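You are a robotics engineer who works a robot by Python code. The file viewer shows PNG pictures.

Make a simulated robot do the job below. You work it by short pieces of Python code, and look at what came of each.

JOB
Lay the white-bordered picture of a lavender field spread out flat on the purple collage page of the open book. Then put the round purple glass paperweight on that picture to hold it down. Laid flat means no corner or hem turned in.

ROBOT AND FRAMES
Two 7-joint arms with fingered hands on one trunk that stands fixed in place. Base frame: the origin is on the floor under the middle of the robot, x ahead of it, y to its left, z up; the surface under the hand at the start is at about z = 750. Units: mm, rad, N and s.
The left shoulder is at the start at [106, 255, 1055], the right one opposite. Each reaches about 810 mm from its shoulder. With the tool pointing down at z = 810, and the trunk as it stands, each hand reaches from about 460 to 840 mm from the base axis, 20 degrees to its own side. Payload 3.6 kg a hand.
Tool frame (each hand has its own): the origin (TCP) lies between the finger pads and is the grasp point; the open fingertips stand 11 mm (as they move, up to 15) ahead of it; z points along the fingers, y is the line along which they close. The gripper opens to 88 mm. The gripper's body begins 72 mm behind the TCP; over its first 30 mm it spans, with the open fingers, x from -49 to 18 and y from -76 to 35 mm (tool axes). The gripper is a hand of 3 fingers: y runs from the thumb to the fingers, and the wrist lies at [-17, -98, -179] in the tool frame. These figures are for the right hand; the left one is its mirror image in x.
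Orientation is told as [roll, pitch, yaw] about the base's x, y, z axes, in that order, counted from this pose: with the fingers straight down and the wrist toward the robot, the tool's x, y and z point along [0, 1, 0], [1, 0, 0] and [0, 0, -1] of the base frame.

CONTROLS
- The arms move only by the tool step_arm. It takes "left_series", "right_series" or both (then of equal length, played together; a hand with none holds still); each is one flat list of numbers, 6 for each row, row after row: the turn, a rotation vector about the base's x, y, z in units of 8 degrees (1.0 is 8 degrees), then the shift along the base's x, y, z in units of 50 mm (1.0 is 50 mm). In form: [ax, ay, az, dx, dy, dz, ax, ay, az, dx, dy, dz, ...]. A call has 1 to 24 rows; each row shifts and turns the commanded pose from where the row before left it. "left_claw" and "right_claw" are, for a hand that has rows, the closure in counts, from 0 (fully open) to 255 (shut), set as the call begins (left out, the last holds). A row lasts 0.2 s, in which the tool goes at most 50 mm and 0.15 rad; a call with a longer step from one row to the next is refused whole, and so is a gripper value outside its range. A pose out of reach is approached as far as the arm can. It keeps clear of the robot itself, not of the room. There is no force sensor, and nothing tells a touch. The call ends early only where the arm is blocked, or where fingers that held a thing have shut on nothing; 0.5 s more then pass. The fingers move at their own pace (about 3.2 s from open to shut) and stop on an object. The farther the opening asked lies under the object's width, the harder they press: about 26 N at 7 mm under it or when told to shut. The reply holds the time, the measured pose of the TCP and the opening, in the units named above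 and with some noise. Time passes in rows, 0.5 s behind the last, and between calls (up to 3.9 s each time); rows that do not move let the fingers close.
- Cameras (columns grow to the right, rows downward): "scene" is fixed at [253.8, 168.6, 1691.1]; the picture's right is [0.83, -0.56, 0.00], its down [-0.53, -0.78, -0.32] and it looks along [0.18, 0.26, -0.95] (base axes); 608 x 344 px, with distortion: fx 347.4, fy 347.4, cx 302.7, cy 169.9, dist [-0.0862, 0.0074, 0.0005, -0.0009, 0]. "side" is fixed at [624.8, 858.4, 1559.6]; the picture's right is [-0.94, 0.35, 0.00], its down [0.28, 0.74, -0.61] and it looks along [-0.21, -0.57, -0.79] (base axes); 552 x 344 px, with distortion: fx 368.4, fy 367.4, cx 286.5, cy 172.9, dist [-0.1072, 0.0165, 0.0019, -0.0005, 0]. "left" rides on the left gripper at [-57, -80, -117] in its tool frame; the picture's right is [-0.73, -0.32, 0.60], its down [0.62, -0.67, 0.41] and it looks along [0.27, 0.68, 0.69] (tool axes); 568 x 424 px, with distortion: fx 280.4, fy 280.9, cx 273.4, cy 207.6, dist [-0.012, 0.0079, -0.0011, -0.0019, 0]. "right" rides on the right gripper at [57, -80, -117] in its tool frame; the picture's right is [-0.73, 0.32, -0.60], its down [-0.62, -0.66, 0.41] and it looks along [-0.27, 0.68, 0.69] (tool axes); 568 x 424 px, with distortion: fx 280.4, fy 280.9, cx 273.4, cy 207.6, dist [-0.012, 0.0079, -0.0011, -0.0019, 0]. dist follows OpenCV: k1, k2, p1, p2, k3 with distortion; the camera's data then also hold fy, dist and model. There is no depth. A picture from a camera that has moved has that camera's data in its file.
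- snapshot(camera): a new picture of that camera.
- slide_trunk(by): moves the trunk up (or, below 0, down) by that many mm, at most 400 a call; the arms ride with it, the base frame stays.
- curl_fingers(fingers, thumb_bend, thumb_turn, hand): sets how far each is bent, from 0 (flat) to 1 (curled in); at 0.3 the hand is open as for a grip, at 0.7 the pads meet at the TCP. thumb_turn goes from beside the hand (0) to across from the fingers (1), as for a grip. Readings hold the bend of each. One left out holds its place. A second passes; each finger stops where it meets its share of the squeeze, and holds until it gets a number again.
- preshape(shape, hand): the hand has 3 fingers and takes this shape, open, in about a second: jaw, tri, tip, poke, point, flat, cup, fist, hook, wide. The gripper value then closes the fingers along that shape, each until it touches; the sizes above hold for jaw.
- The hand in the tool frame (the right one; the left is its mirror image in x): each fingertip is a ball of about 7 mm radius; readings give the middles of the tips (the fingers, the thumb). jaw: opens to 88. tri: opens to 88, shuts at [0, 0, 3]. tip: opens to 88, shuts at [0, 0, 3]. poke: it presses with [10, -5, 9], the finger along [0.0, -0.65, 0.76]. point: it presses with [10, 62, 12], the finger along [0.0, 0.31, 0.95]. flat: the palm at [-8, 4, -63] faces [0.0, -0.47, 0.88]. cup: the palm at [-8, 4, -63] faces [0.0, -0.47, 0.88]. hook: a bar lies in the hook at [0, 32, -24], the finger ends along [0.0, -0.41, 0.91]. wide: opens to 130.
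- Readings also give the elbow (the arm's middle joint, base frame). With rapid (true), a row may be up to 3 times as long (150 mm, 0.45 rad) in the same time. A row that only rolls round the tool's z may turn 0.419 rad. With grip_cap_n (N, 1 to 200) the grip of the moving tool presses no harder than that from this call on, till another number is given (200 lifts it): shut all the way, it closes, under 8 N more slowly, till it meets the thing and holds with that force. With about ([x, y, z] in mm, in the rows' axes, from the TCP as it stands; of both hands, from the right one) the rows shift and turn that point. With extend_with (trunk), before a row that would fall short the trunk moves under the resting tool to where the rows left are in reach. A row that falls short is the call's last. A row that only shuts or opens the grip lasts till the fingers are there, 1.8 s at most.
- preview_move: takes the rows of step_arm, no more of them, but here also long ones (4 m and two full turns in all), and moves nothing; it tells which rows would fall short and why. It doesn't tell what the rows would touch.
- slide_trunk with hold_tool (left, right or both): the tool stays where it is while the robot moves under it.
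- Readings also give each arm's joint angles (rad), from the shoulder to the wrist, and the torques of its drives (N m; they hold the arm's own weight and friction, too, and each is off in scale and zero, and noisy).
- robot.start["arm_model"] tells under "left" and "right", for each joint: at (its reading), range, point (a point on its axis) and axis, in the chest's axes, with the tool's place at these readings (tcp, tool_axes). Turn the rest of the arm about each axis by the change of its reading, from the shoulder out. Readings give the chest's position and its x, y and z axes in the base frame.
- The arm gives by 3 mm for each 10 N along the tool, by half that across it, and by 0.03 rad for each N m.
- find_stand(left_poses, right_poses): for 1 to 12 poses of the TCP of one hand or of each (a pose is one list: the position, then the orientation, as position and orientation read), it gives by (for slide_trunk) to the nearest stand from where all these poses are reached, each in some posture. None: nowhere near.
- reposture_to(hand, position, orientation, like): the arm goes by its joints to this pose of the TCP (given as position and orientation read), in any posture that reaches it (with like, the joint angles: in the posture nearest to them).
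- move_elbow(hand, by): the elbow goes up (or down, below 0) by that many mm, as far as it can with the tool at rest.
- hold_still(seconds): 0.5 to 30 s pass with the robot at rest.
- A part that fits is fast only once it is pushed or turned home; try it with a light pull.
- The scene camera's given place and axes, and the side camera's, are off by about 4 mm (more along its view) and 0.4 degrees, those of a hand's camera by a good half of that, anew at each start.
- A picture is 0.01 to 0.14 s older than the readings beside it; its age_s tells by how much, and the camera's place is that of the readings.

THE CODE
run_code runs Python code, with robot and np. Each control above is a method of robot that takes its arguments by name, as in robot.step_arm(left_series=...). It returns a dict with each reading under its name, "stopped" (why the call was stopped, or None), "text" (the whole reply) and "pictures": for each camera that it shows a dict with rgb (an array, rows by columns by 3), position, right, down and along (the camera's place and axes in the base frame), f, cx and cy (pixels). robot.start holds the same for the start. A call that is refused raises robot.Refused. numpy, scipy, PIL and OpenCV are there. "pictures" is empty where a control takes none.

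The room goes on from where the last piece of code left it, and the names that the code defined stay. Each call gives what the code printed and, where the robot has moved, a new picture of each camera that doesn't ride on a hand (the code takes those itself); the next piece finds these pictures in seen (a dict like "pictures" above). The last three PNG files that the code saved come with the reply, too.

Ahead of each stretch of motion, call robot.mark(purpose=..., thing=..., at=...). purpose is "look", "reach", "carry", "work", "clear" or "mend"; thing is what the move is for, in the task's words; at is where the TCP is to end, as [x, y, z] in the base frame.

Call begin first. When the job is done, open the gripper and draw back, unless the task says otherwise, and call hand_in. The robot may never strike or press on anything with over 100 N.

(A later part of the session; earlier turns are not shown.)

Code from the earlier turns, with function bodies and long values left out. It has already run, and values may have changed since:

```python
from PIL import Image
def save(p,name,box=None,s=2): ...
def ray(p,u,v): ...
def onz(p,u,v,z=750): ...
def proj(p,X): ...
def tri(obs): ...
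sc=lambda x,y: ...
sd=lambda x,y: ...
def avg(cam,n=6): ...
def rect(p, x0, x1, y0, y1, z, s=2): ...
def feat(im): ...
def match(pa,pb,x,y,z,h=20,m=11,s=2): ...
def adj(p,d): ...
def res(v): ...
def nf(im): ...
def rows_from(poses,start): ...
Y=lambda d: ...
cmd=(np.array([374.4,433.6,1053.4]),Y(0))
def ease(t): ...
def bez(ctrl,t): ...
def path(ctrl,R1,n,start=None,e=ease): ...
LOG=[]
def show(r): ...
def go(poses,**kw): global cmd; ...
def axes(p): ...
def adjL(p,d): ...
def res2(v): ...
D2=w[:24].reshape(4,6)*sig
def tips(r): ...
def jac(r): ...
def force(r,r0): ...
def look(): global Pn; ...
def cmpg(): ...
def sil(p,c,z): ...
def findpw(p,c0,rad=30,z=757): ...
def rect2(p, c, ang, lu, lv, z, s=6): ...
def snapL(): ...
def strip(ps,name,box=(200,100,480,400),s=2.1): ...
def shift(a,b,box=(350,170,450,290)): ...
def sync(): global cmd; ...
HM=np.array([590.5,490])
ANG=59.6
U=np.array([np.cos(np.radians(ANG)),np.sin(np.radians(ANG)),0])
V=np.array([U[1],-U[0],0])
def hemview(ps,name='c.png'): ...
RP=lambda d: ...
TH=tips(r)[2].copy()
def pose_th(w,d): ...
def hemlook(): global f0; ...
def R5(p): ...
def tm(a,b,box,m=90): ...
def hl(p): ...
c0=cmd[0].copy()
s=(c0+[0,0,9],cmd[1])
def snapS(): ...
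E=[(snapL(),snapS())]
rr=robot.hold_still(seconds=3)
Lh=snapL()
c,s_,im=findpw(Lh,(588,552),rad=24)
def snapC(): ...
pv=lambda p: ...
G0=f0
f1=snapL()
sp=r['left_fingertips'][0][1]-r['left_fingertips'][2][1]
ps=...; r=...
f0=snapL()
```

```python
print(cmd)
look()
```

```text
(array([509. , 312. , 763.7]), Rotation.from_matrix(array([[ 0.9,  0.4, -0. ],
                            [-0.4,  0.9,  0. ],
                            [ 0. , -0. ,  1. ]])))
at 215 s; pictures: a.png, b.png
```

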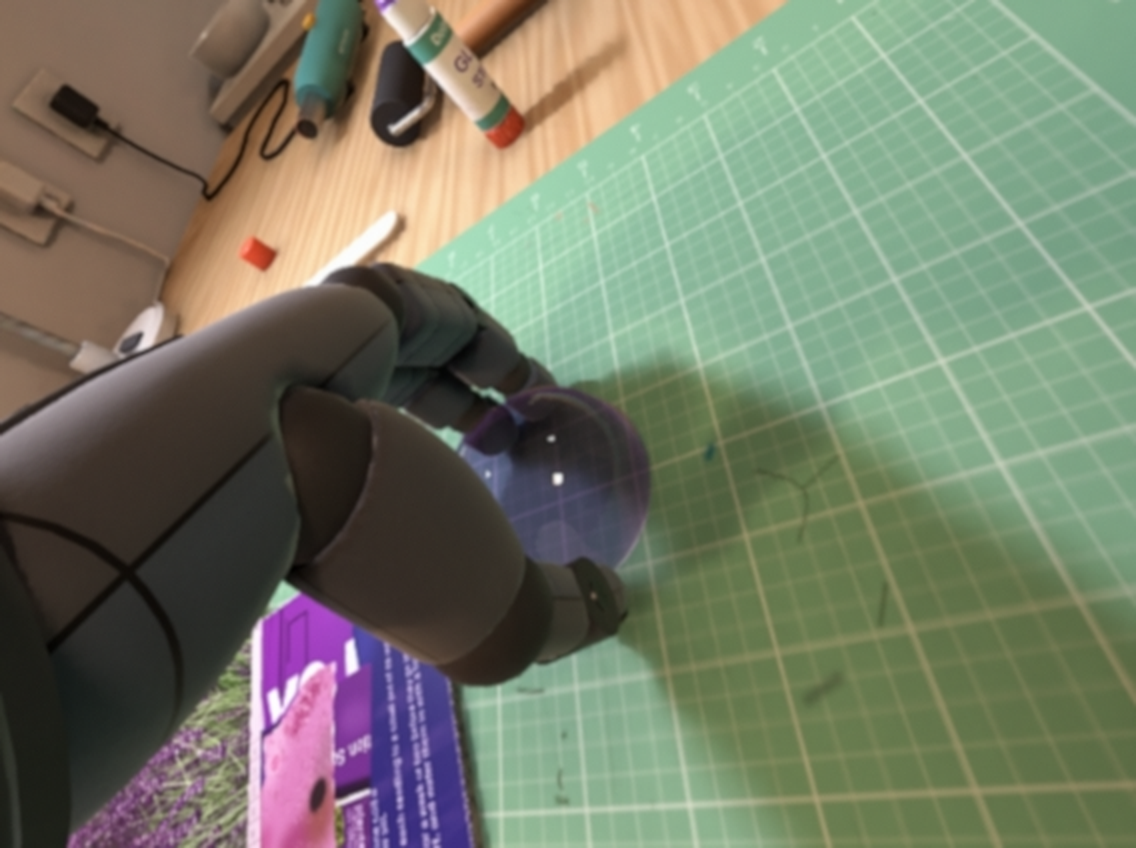

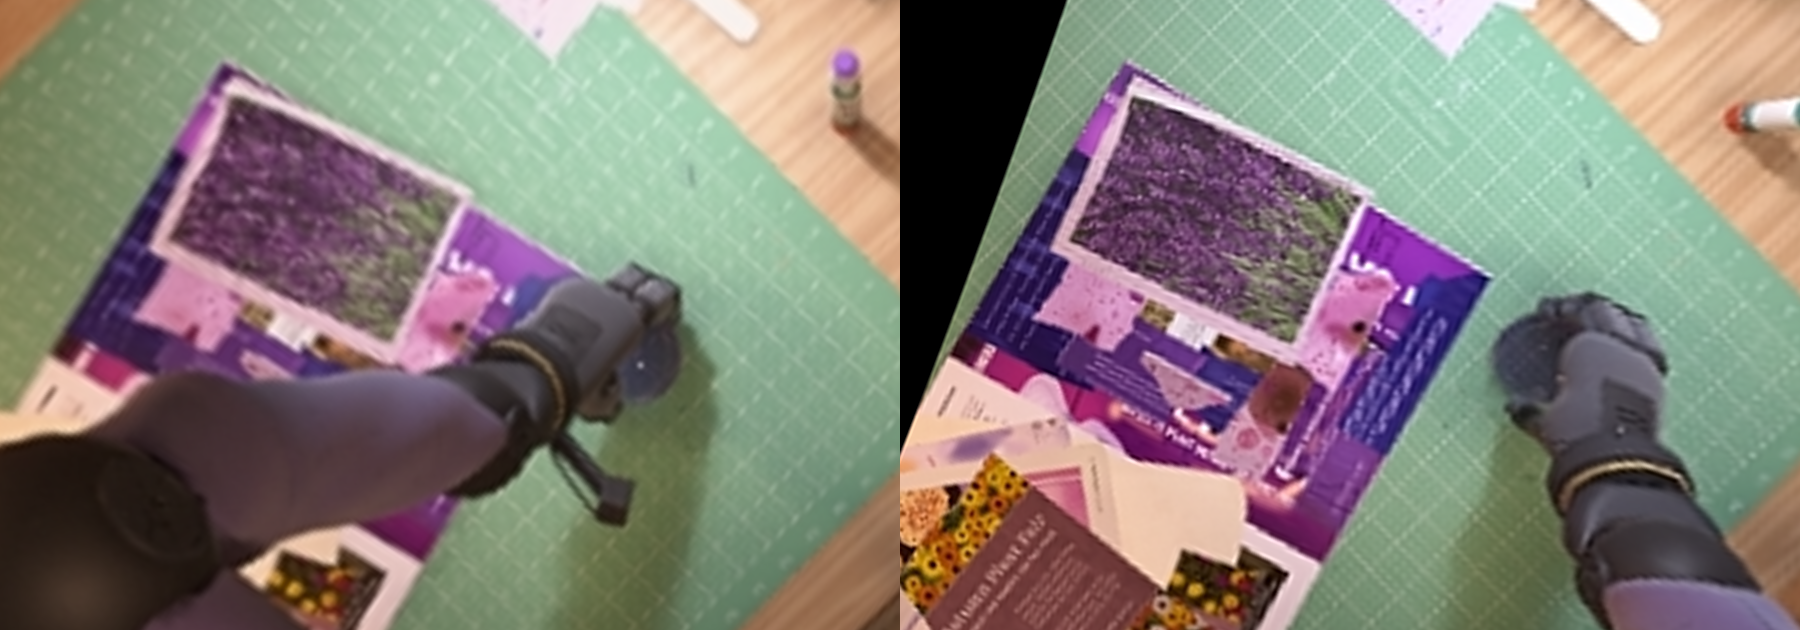

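```python
PU=np.array([0.5,0.866,0]);PV=np.array([0.866,-0.5,0]);PC=np.array([553,514,0.])
pg=lambda u,v,z:PC+u*PU+v*PV+[0,0,z]
topg=lambda p:((np.array(p[:2])-PC[:2])@PU[:2],(np.array(p[:2])-PC[:2])@PV[:2])
robot.mark(purpose='mend',thing='paperweight: let go on the mat so the picture can be straightened',at=[518,312,815])
ps=[cmd]+path([(517,308,768),(517,308,795),(518,312,815)],Y(-26),5)
r=go(ps,left_claw=0)
print(r['left_fingertips'])
look()
```

```text
cmd [518. 312. 815.]
stopped None
time_s 218.0
left_position [518.0, 312.6, 815.5]
left_orientation [0.0, 0.004, -0.453]
left_gripper_width 87.7
left_bend [0.3, 0.33, 0.97]
left_fingertips [[-9.4, 51.7, 4.3], [9.5, 51.1, 3.7], [-0.3, -51.6, 1.0]]
left_joint angles [-0.44, 2.55, -0.024, 2.091, 2.574, 0.14, -0.38]
left_joint torques [13.82, 6.71, 4.24, -2.6, -0.11, 0.52, 0.02]
left_elbow [289.1, 428.3, 1240.1]
chest position [89.9, 0.4, 1059.1]
[[-9.4, 51.7, 4.3], [9.5, 51.1, 3.7], [-0.3, -51.6, 1.0]]
at 218 s; pictures: scene, side, a.png, b.png
```

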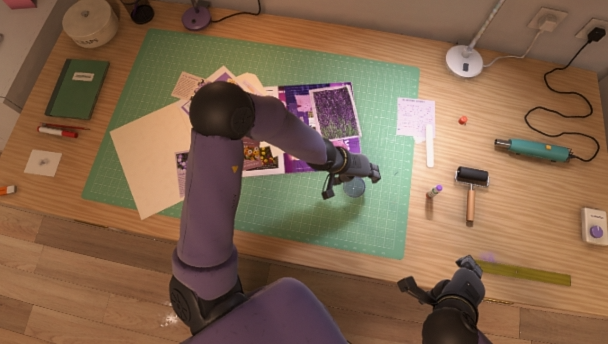

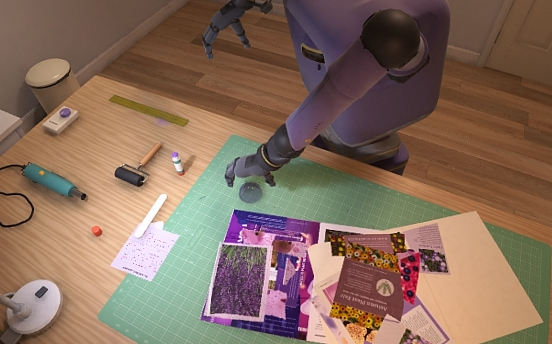

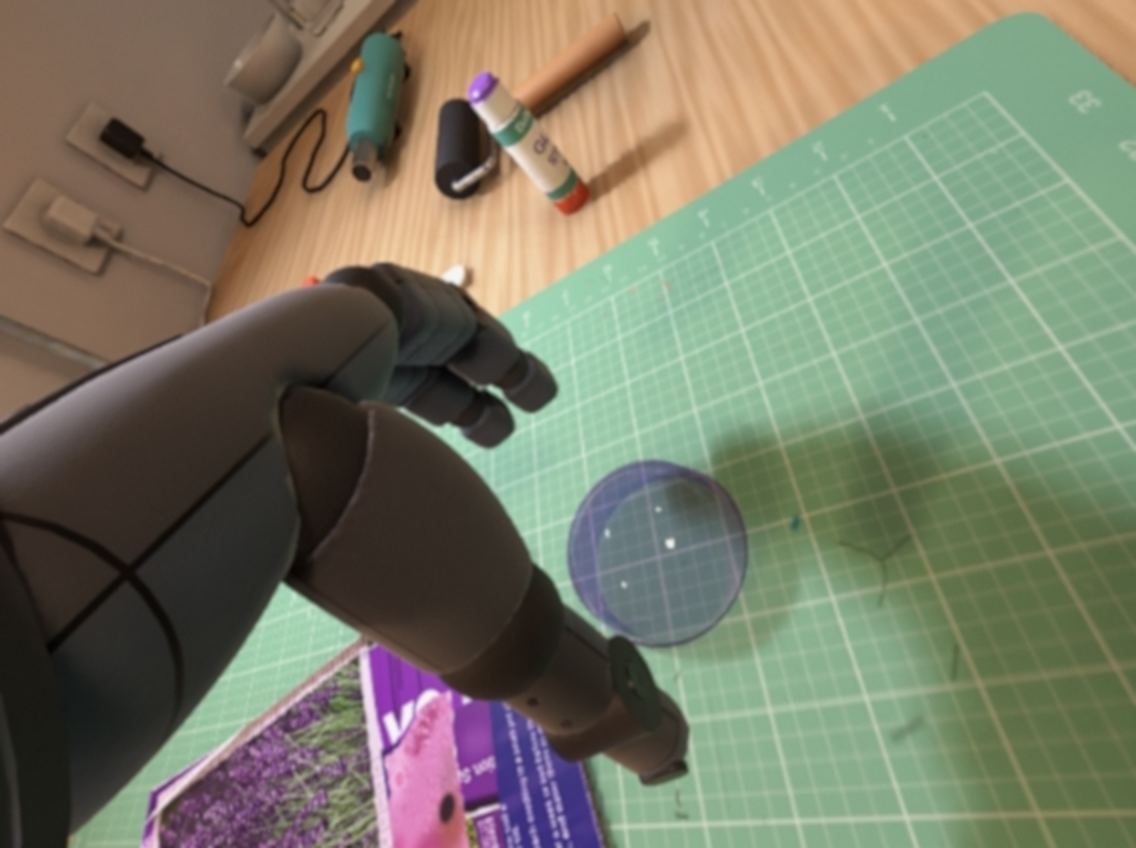

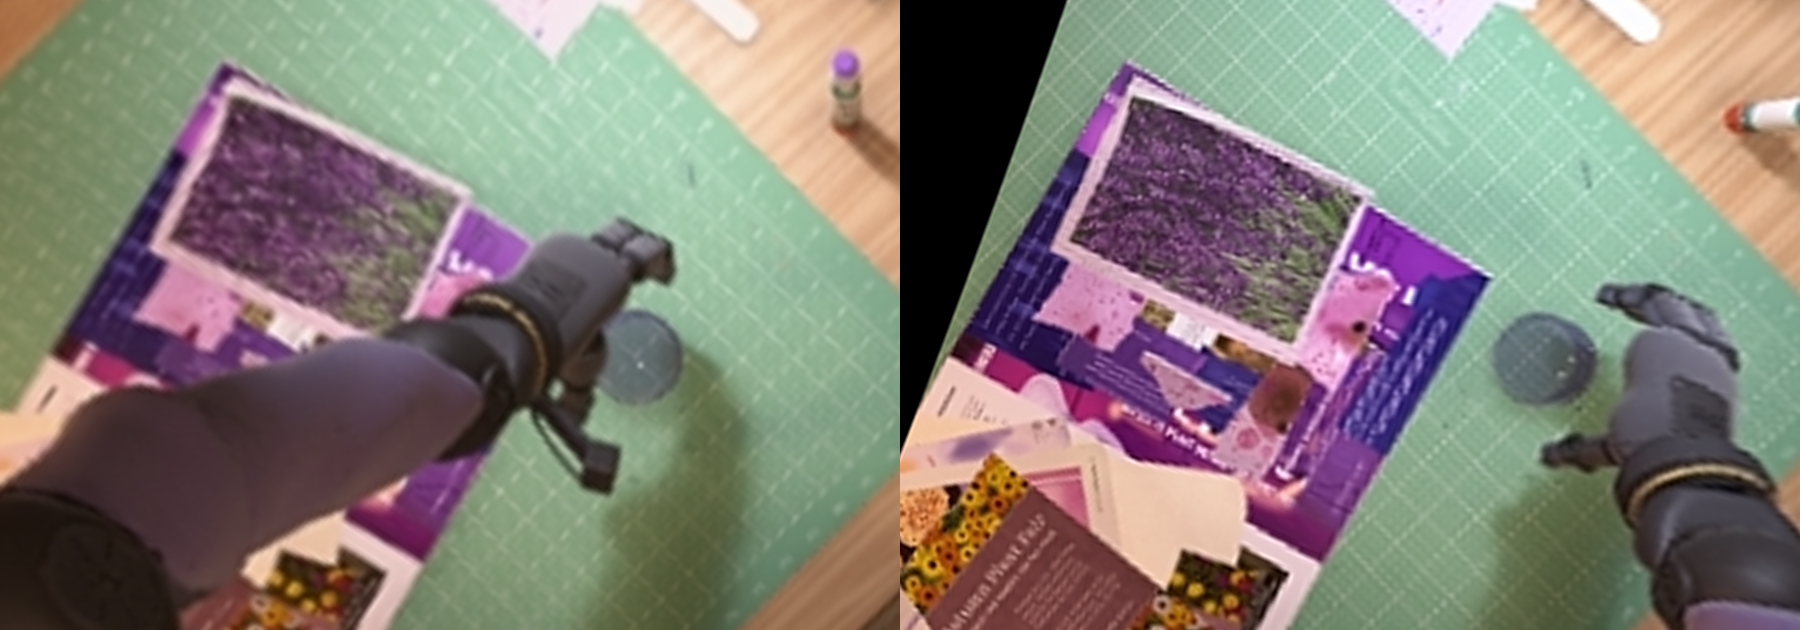

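```python
for c in ['left','side']:
    cc,s_,im=findpw(Pn[c],(520,305),10,753.7);print(c,cc,s_)
PWpic=Pn['left']
P1=pg(36,17,0)
robot.mark(purpose='mend',thing='lavender picture: press it with the fingertips to slide it back to the middle of the page',at=[P1[0],P1[1],766])
ps=path([(530,360,822),(P1[0],P1[1],815),(P1[0],P1[1],776)],Y(-22),14)
pr=robot.preview_move(left_series=rows_from(ps,cmd));print(pr['text'][:400])
r=go(ps,left_claw=218)
rh=r
look()
Image.fromarray(np.hstack([pv(Pn['left']),pv(Pn['side'])])).save('c.png')
```

```text
left [521. 305.] 0.75880414
side [521. 305.] 0.69084287
every row is in reach
left fingertips at the last pose, as now bent (base frame): [[629.0, 509.0, 772.0], [637.0, 527.0, 772.0], [537.0, 555.0, 775.0]]
cmd [585.7 536.7 776. ]
stopped None
time_s 221.3
left_position [587.5, 536.8, 776.7]
left_orientation [0.001, -0.002, -0.385]
left_gripper_width 11.9
left_bend [0.64, 0.64, 1.0]
left_fingertips [[-10.2, 12.6, 4.0], [10.2, 13.0, 4.3], [0.1, -14.4, 0.9]]
left_joint angles [-0.932, 1.986, 0.574, 1.236, 2.548, -0.546, -0.913]
left_joint torques [14.95, 7.89, 6.59, -1.92, 0.1, 0.42, 0.08]
left_elbow [243.3, 531.5, 1087.2]
chest position [89.9, 0.9, 1059.1]
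at 221 s; pictures: scene, side, a.png, b.png, c.png
```

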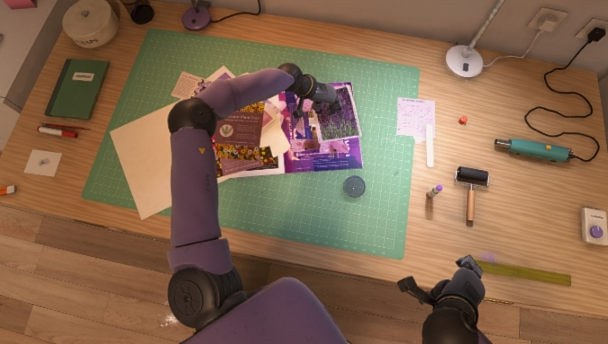

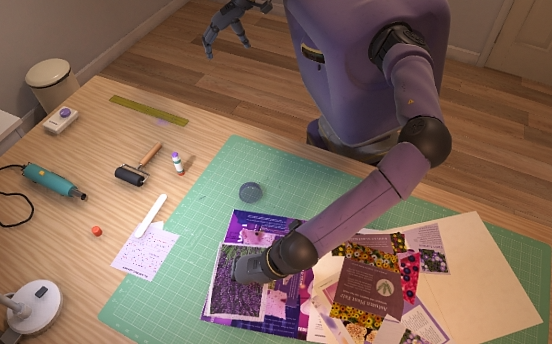

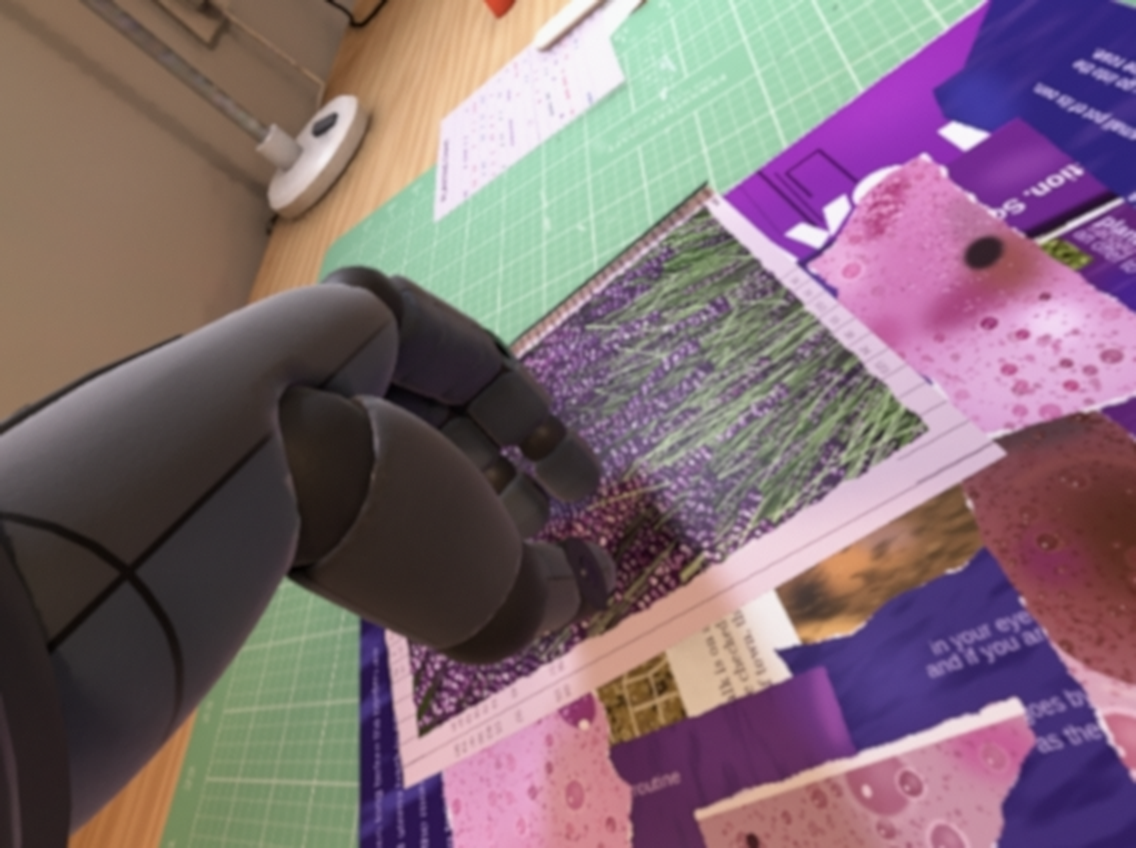

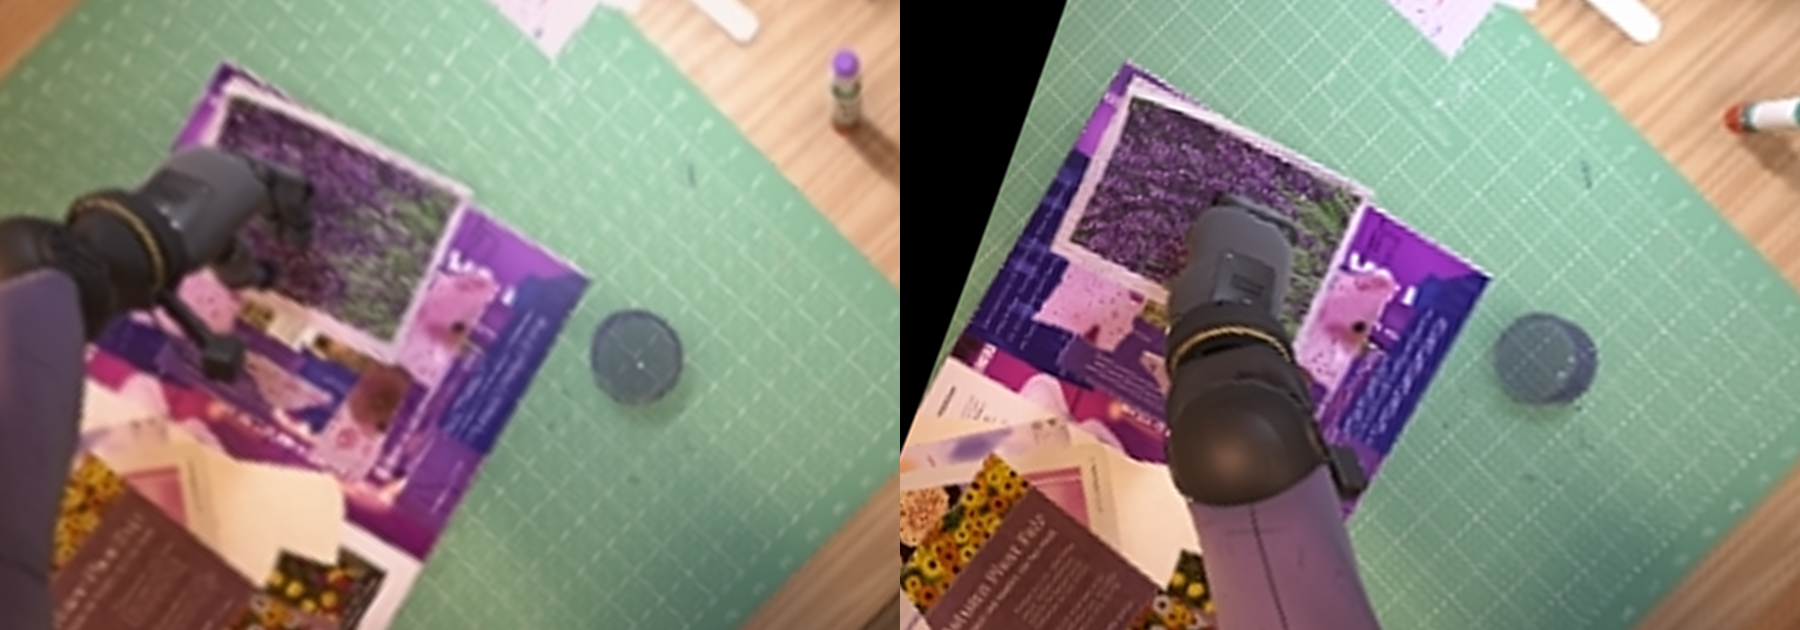

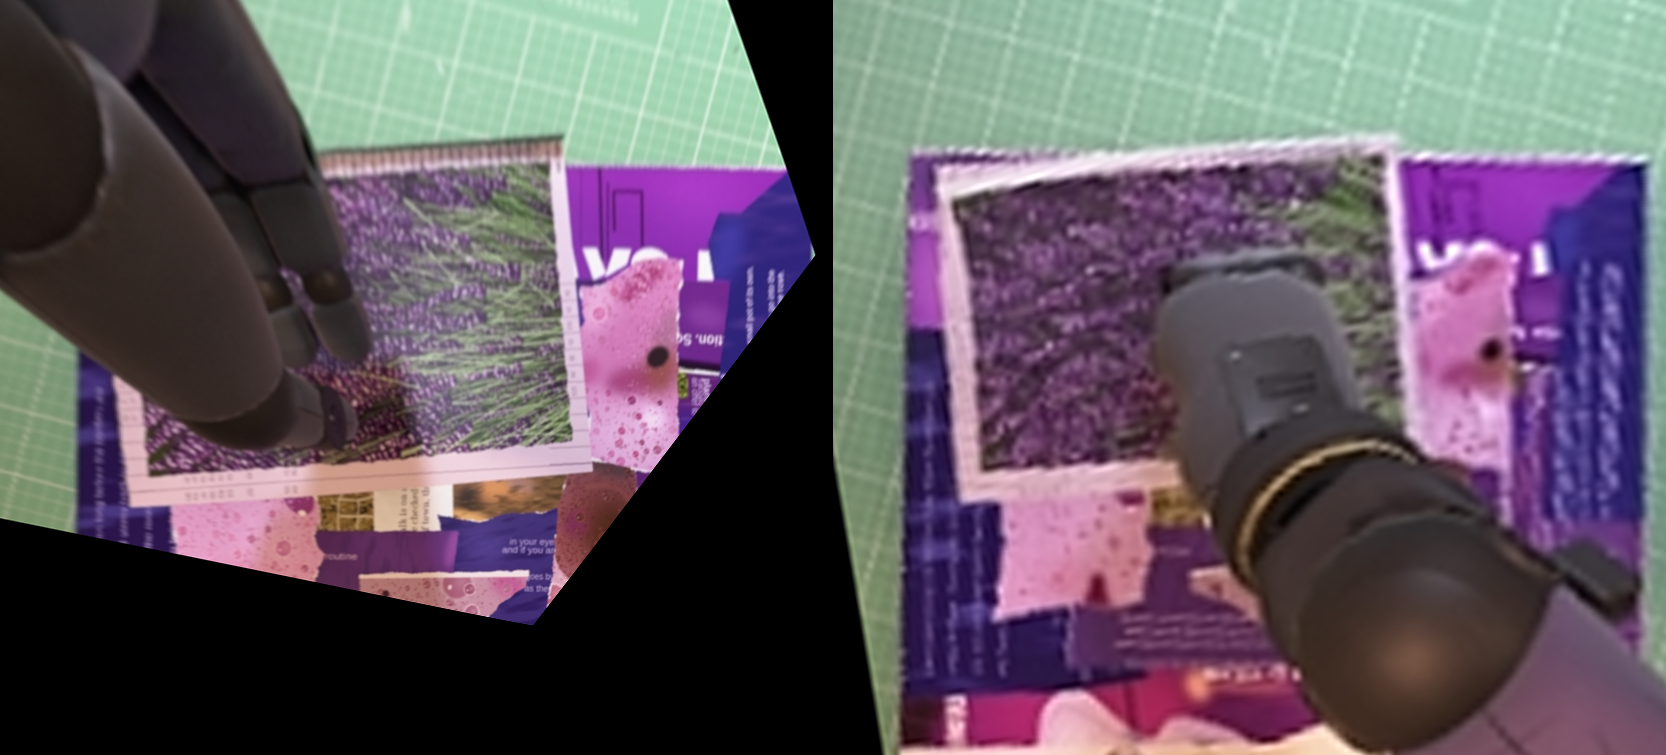

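```python
r=go(path([(P1[0]-1,P1[1],765.6)],Y(-22),3))
print('F',force(r,rh));G0=snapL()
P2=pg(12-3.2,-24-32.4,765.6)
robot.mark(purpose='mend',thing='lavender picture: slide it back square onto the purple page',at=list(map(float,P2)))
r=go(path([P2],Y(-26.5),12))
print('F',force(r,rh))
look()
Image.fromarray(np.hstack([pv(Pn['left']),pv(Pn['scene'])])).save('c.png')
```

```text
cmd [584.7 536.7 765.6]
stopped None
time_s 222.3
left_position [586.6, 536.7, 767.2]
left_orientation [0.001, -0.002, -0.384]
left_gripper_width 12.7
left_bend [0.65, 0.64, 1.0]
left_fingertips [[-9.7, 13.1, 3.1], [10.1, 12.5, 4.1], [0.1, -14.4, 0.9]]
left_joint angles [-0.974, 1.988, 0.597, 1.227, 2.566, -0.532, -0.934]
left_joint torques [12.07, 7.27, 5.55, -1.84, 0.03, 0.16, 0.04]
left_elbow [247.9, 534.5, 1083.6]
chest position [89.6, 0.8, 1059.2]
F [ 0.3 -0.1  3.7]
cmd [508.6 549.8 765.6]
stopped None
time_s 225.2
left_position [510.6, 550.6, 768.1]
left_orientation [0.003, -0.003, -0.454]
left_gripper_width 14.7
left_bend [0.64, 0.63, 1.0]
left_fingertips [[-10.6, 13.9, 2.7], [9.8, 13.8, 3.8], [0.1, -14.4, 0.9]]
left_joint angles [-0.648, 1.723, 0.4, 1.45, 2.297, -0.599, -0.908]
left_joint torques [7.08, 11.06, 5.32, -0.44, -0.01, -0.08, 0.0]
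left_elbow [166.0, 559.8, 1071.4]
chest position [90.4, 1.6, 1058.9]
F [-3.5  3.8 11.4]
at 225 s; pictures: scene, side, a.png, b.png, c.png
```

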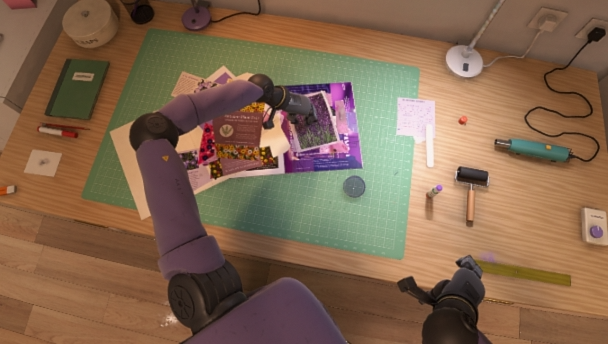

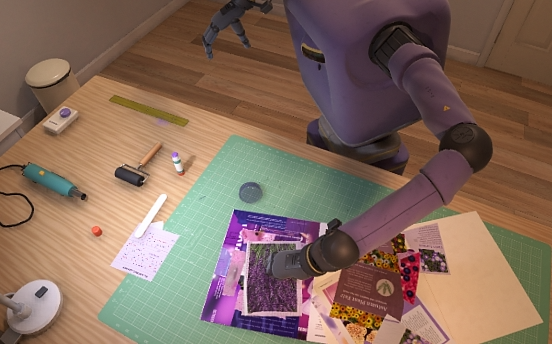

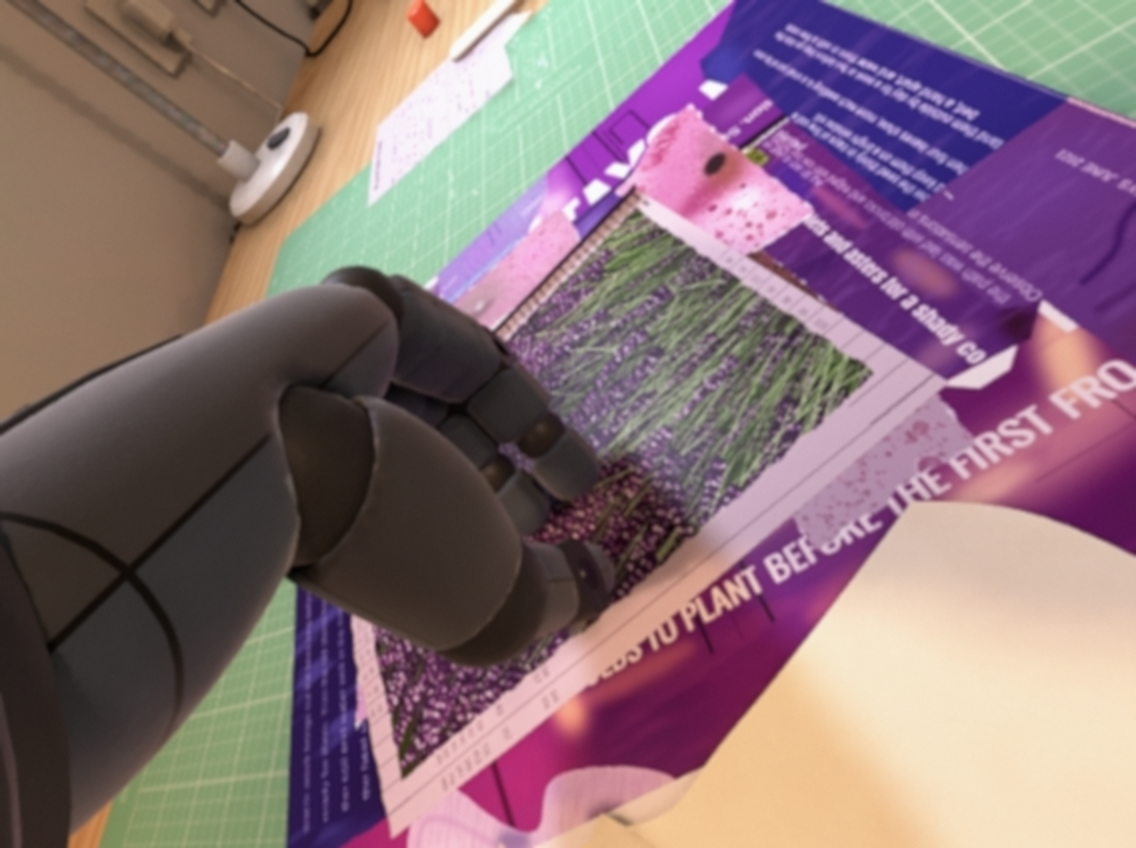

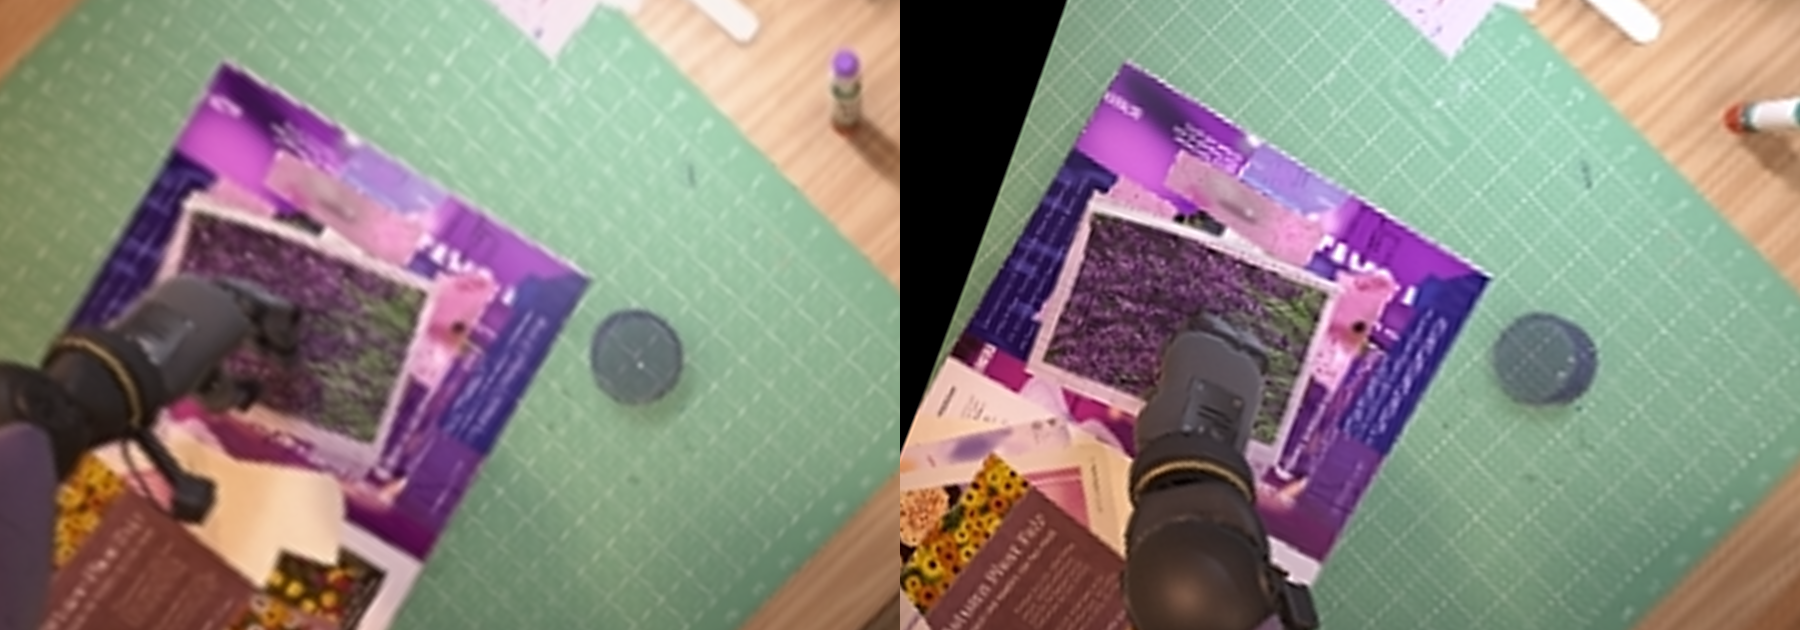

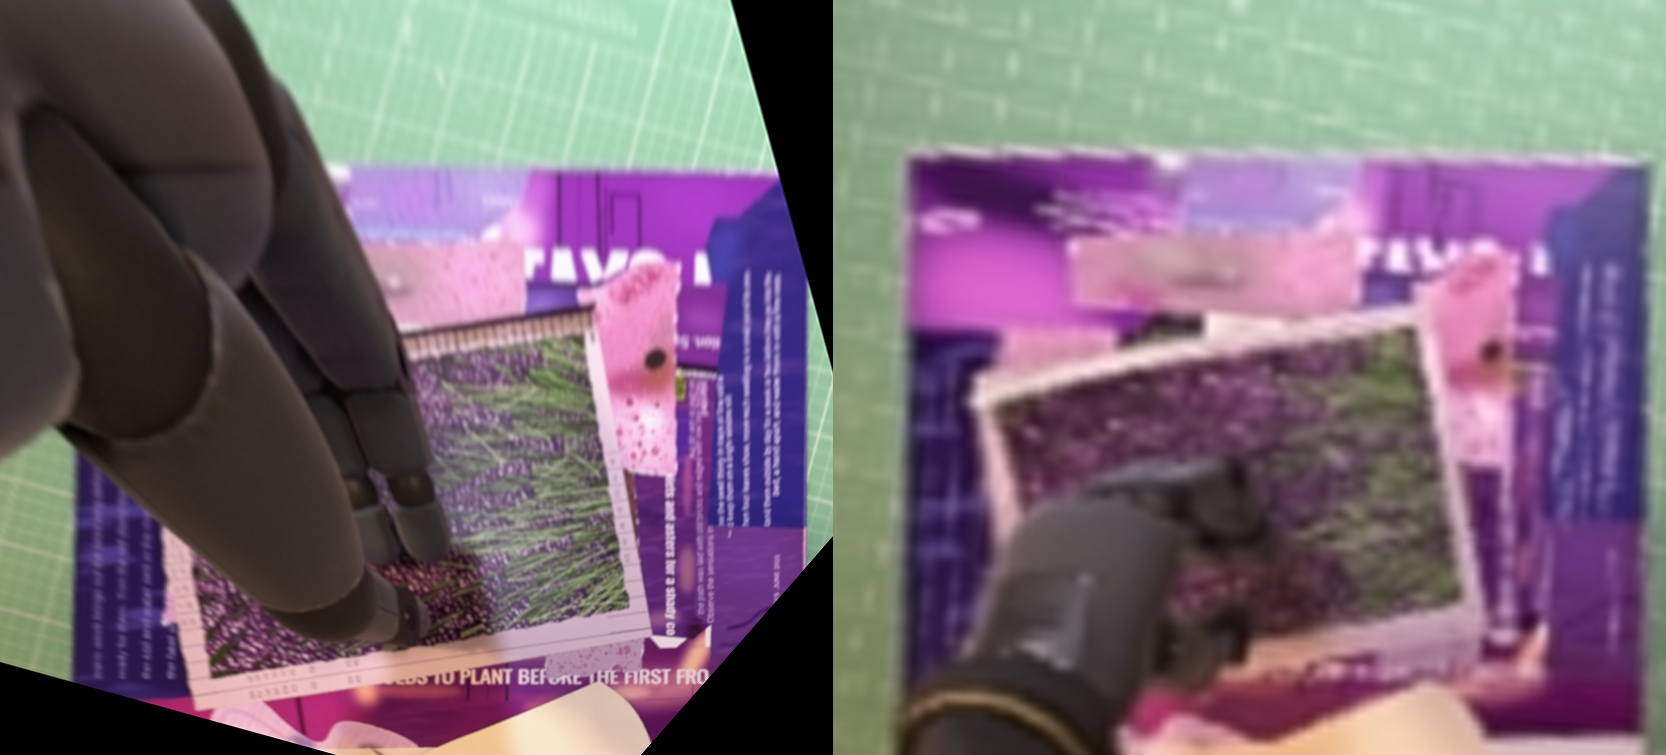

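```python
print(len(LOG),TH,HM,ANG)
for i,(c_,r_) in enumerate(LOG):
    e=c_[1].as_euler('xyz',degrees=True)
    if abs(e[2]+30.4)<0.3:
        t=tips(r_);print(i,r_['time_s'],c_[0],e,r_['left_gripper_width'],'tips v',(t[:,:2]-np.array(HM)[:2])@V[:2],'u',(t[:,:2]-np.array(HM)[:2])@U[:2],'z',t[:,2])
ANG=69.1;HM=np.array([595.5,522.]);a=np.radians(ANG);U=np.array([np.cos(a),np.sin(a),0]);V=np.array([np.sin(a),-np.cos(a),0])
print(tips(r))
hemlook()
```

```text
67 [505.5 533.2 761.9] [590.5 490. ] 59.6
40 154.3 [535.8 516.3 772. ] [  0.   -2.  -30.4] 54.3 tips v [-26.4 -25.8 -96.1] u [-13.2   6.6  -3.3] z [770.8 771.  769.3]
41 154.9 [535.8 516.3 767.3] [  0.   -2.  -30.4] 54.3 tips v [-25.6 -25.  -95.2] u [-15.6   4.2  -5.7] z [766.5 766.7 765.1]
42 155.5 [535.5 515.6 765.8] [  0.   -1.3 -30.4] 54.3 tips v [-24.8 -24.2 -96.1] u [-14.    5.8  -3.6] z [765.8 766.  765.8]
43 156.8 [543.3 511.  765.8] [  0.   -1.1 -30.4] 73.5 tips v [ -8.7  -8.9 -99.3] u [-17.4   3.   -6.5] z [763.3 763.1 763.3]
44 158.0 [546.9 508.9 766.5] [  0.   -3.  -30.4] 80.1 tips v [  0.5   1.2 -95.5] u [-15.8   4.2  -5.7] z [766.6 766.  763.5]
45 158.9 [550.4 506.9 766.5] [ -0.   -2.8 -30.4] 81.6 tips v [  7.6   7.1 -97.8] u [-16.3   3.3  -8.1] z [765.  764.9 763. ]
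[[518.5 535.  765.4]
 [527.3 553.4 764.4]
 [497.7 557.  767.2]]
at 225 s; pictures: a.png, c.png
```

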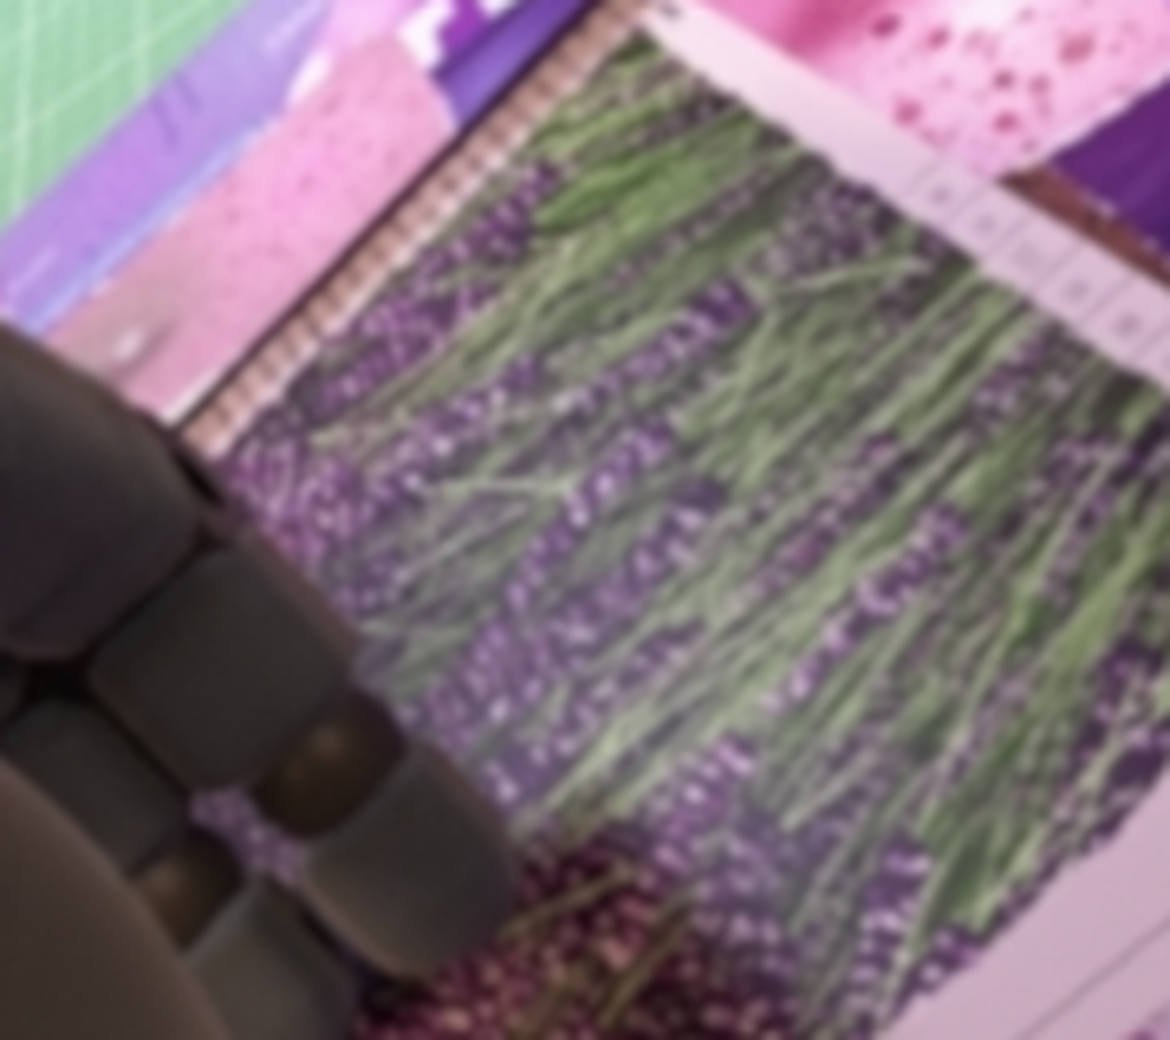

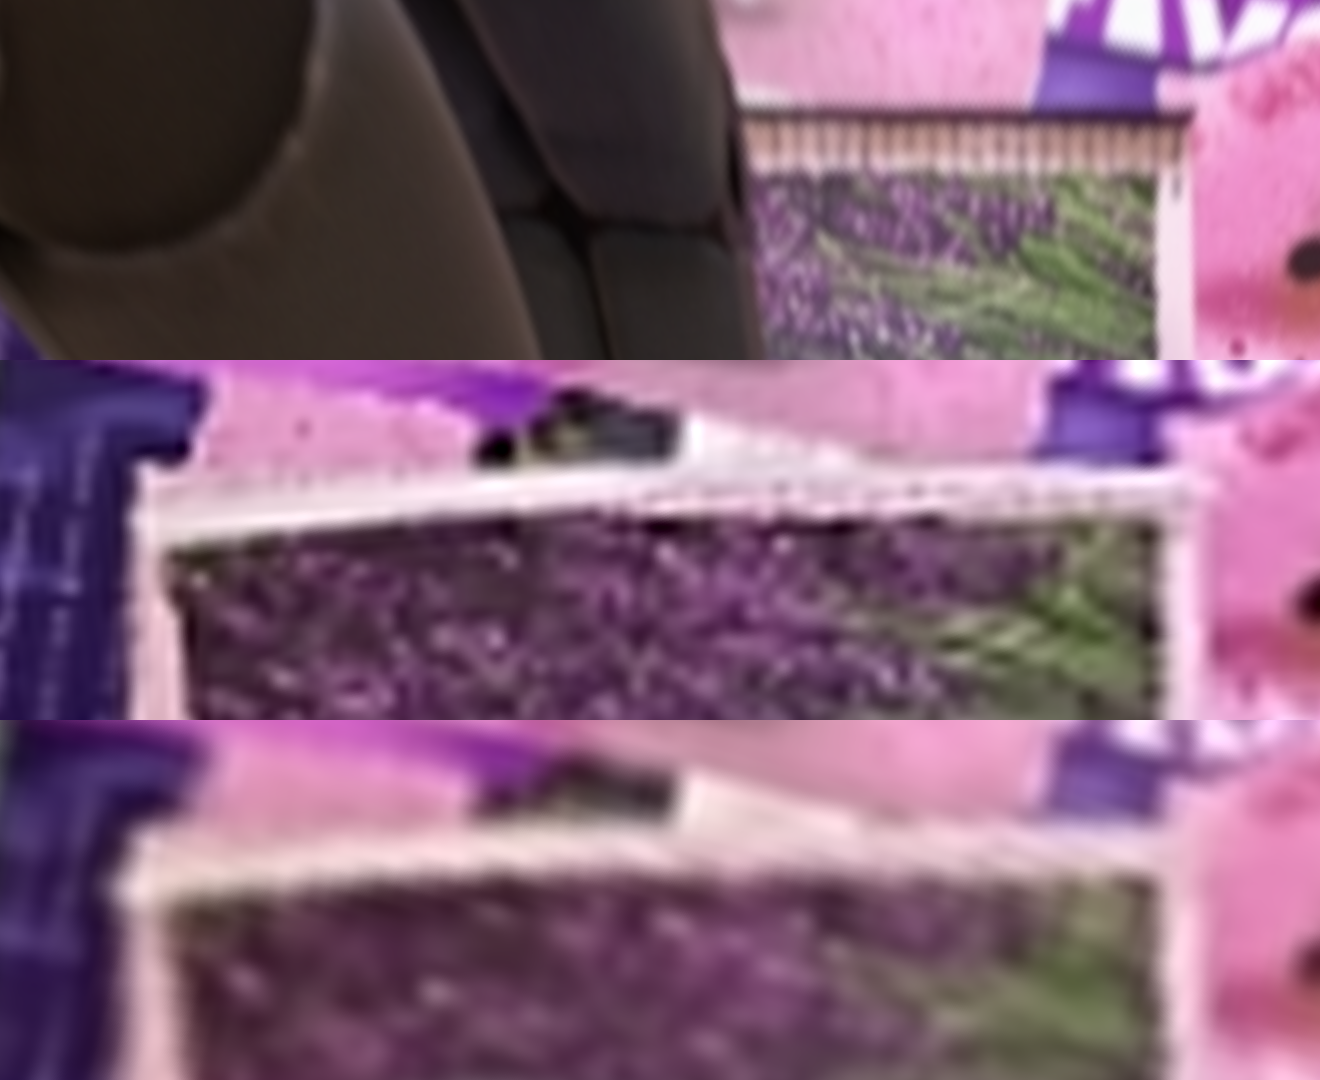

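```python
TH=np.r_[HM,0]-96*V-4*U;TH[2]=762.5
p_,R_=pose_th(54.3,1.3);print(p_)
robot.mark(purpose='mend',thing='lavender picture: turned-in hem, to smooth it out flat',at=list(map(float,p_)))
c0=cmd[0]
r=go(path([c0+[0,0,10],c0+[6,-3,15]],cmd[1],2))
r=go(path([p_+[-5,2,18],p_+[0,0,14],p_+[0,0,7]],R_,7),left_claw=95)
rh=r
tv=lambda r_:print('tips v',(tips(r_)[:,:2]-HM[:2])@V[:2],'u',(tips(r_)[:,:2]-HM[:2])@U[:2],'z',tips(r_)[:,2])
tv(r);hemlook()
```

```text
[536.9 540.1 765.4]
cmd [514.6 546.8 780.6]
stopped None
time_s 226.7
left_position [514.1, 547.6, 782.5]
left_orientation [0.001, 0.002, -0.457]
left_gripper_width 12.3
left_bend [0.64, 0.64, 1.0]
left_fingertips [[-9.9, 13.5, 4.5], [9.9, 14.0, 3.2], [0.5, -14.8, 3.2]]
left_joint angles [-0.588, 1.724, 0.384, 1.466, 2.248, -0.63, -0.846]
left_joint torques [10.42, 12.8, 7.65, -0.93, 0.07, 0.37, 0.08]
left_elbow [166.1, 565.7, 1077.4]
chest position [90.8, 1.8, 1058.8]
cmd [536.9 540.1 772.4]
stopped None
time_s 228.4
left_position [536.5, 540.7, 771.6]
left_orientation [0.001, -0.025, -0.363]
left_gripper_width 56.1
left_bend [0.45, 0.44, 0.99]
left_fingertips [[-10.2, 34.7, 3.8], [9.6, 34.0, 3.7], [0.0, -36.1, 2.9]]
left_joint angles [-0.686, 1.805, 0.394, 1.457, 2.316, -0.487, -0.778]
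left_joint torques [11.03, 11.11, 7.86, -1.51, 0.14, 0.51, 0.01]
left_elbow [188.2, 554.8, 1084.2]
chest position [90.9, 1.8, 1058.8]
tips v [-27.  -27.7 -97.8] u [-13.7   6.1  -3.6] z [768.7 768.8 767.8]
at 228 s; pictures: scene, side, a.png, c.png
```

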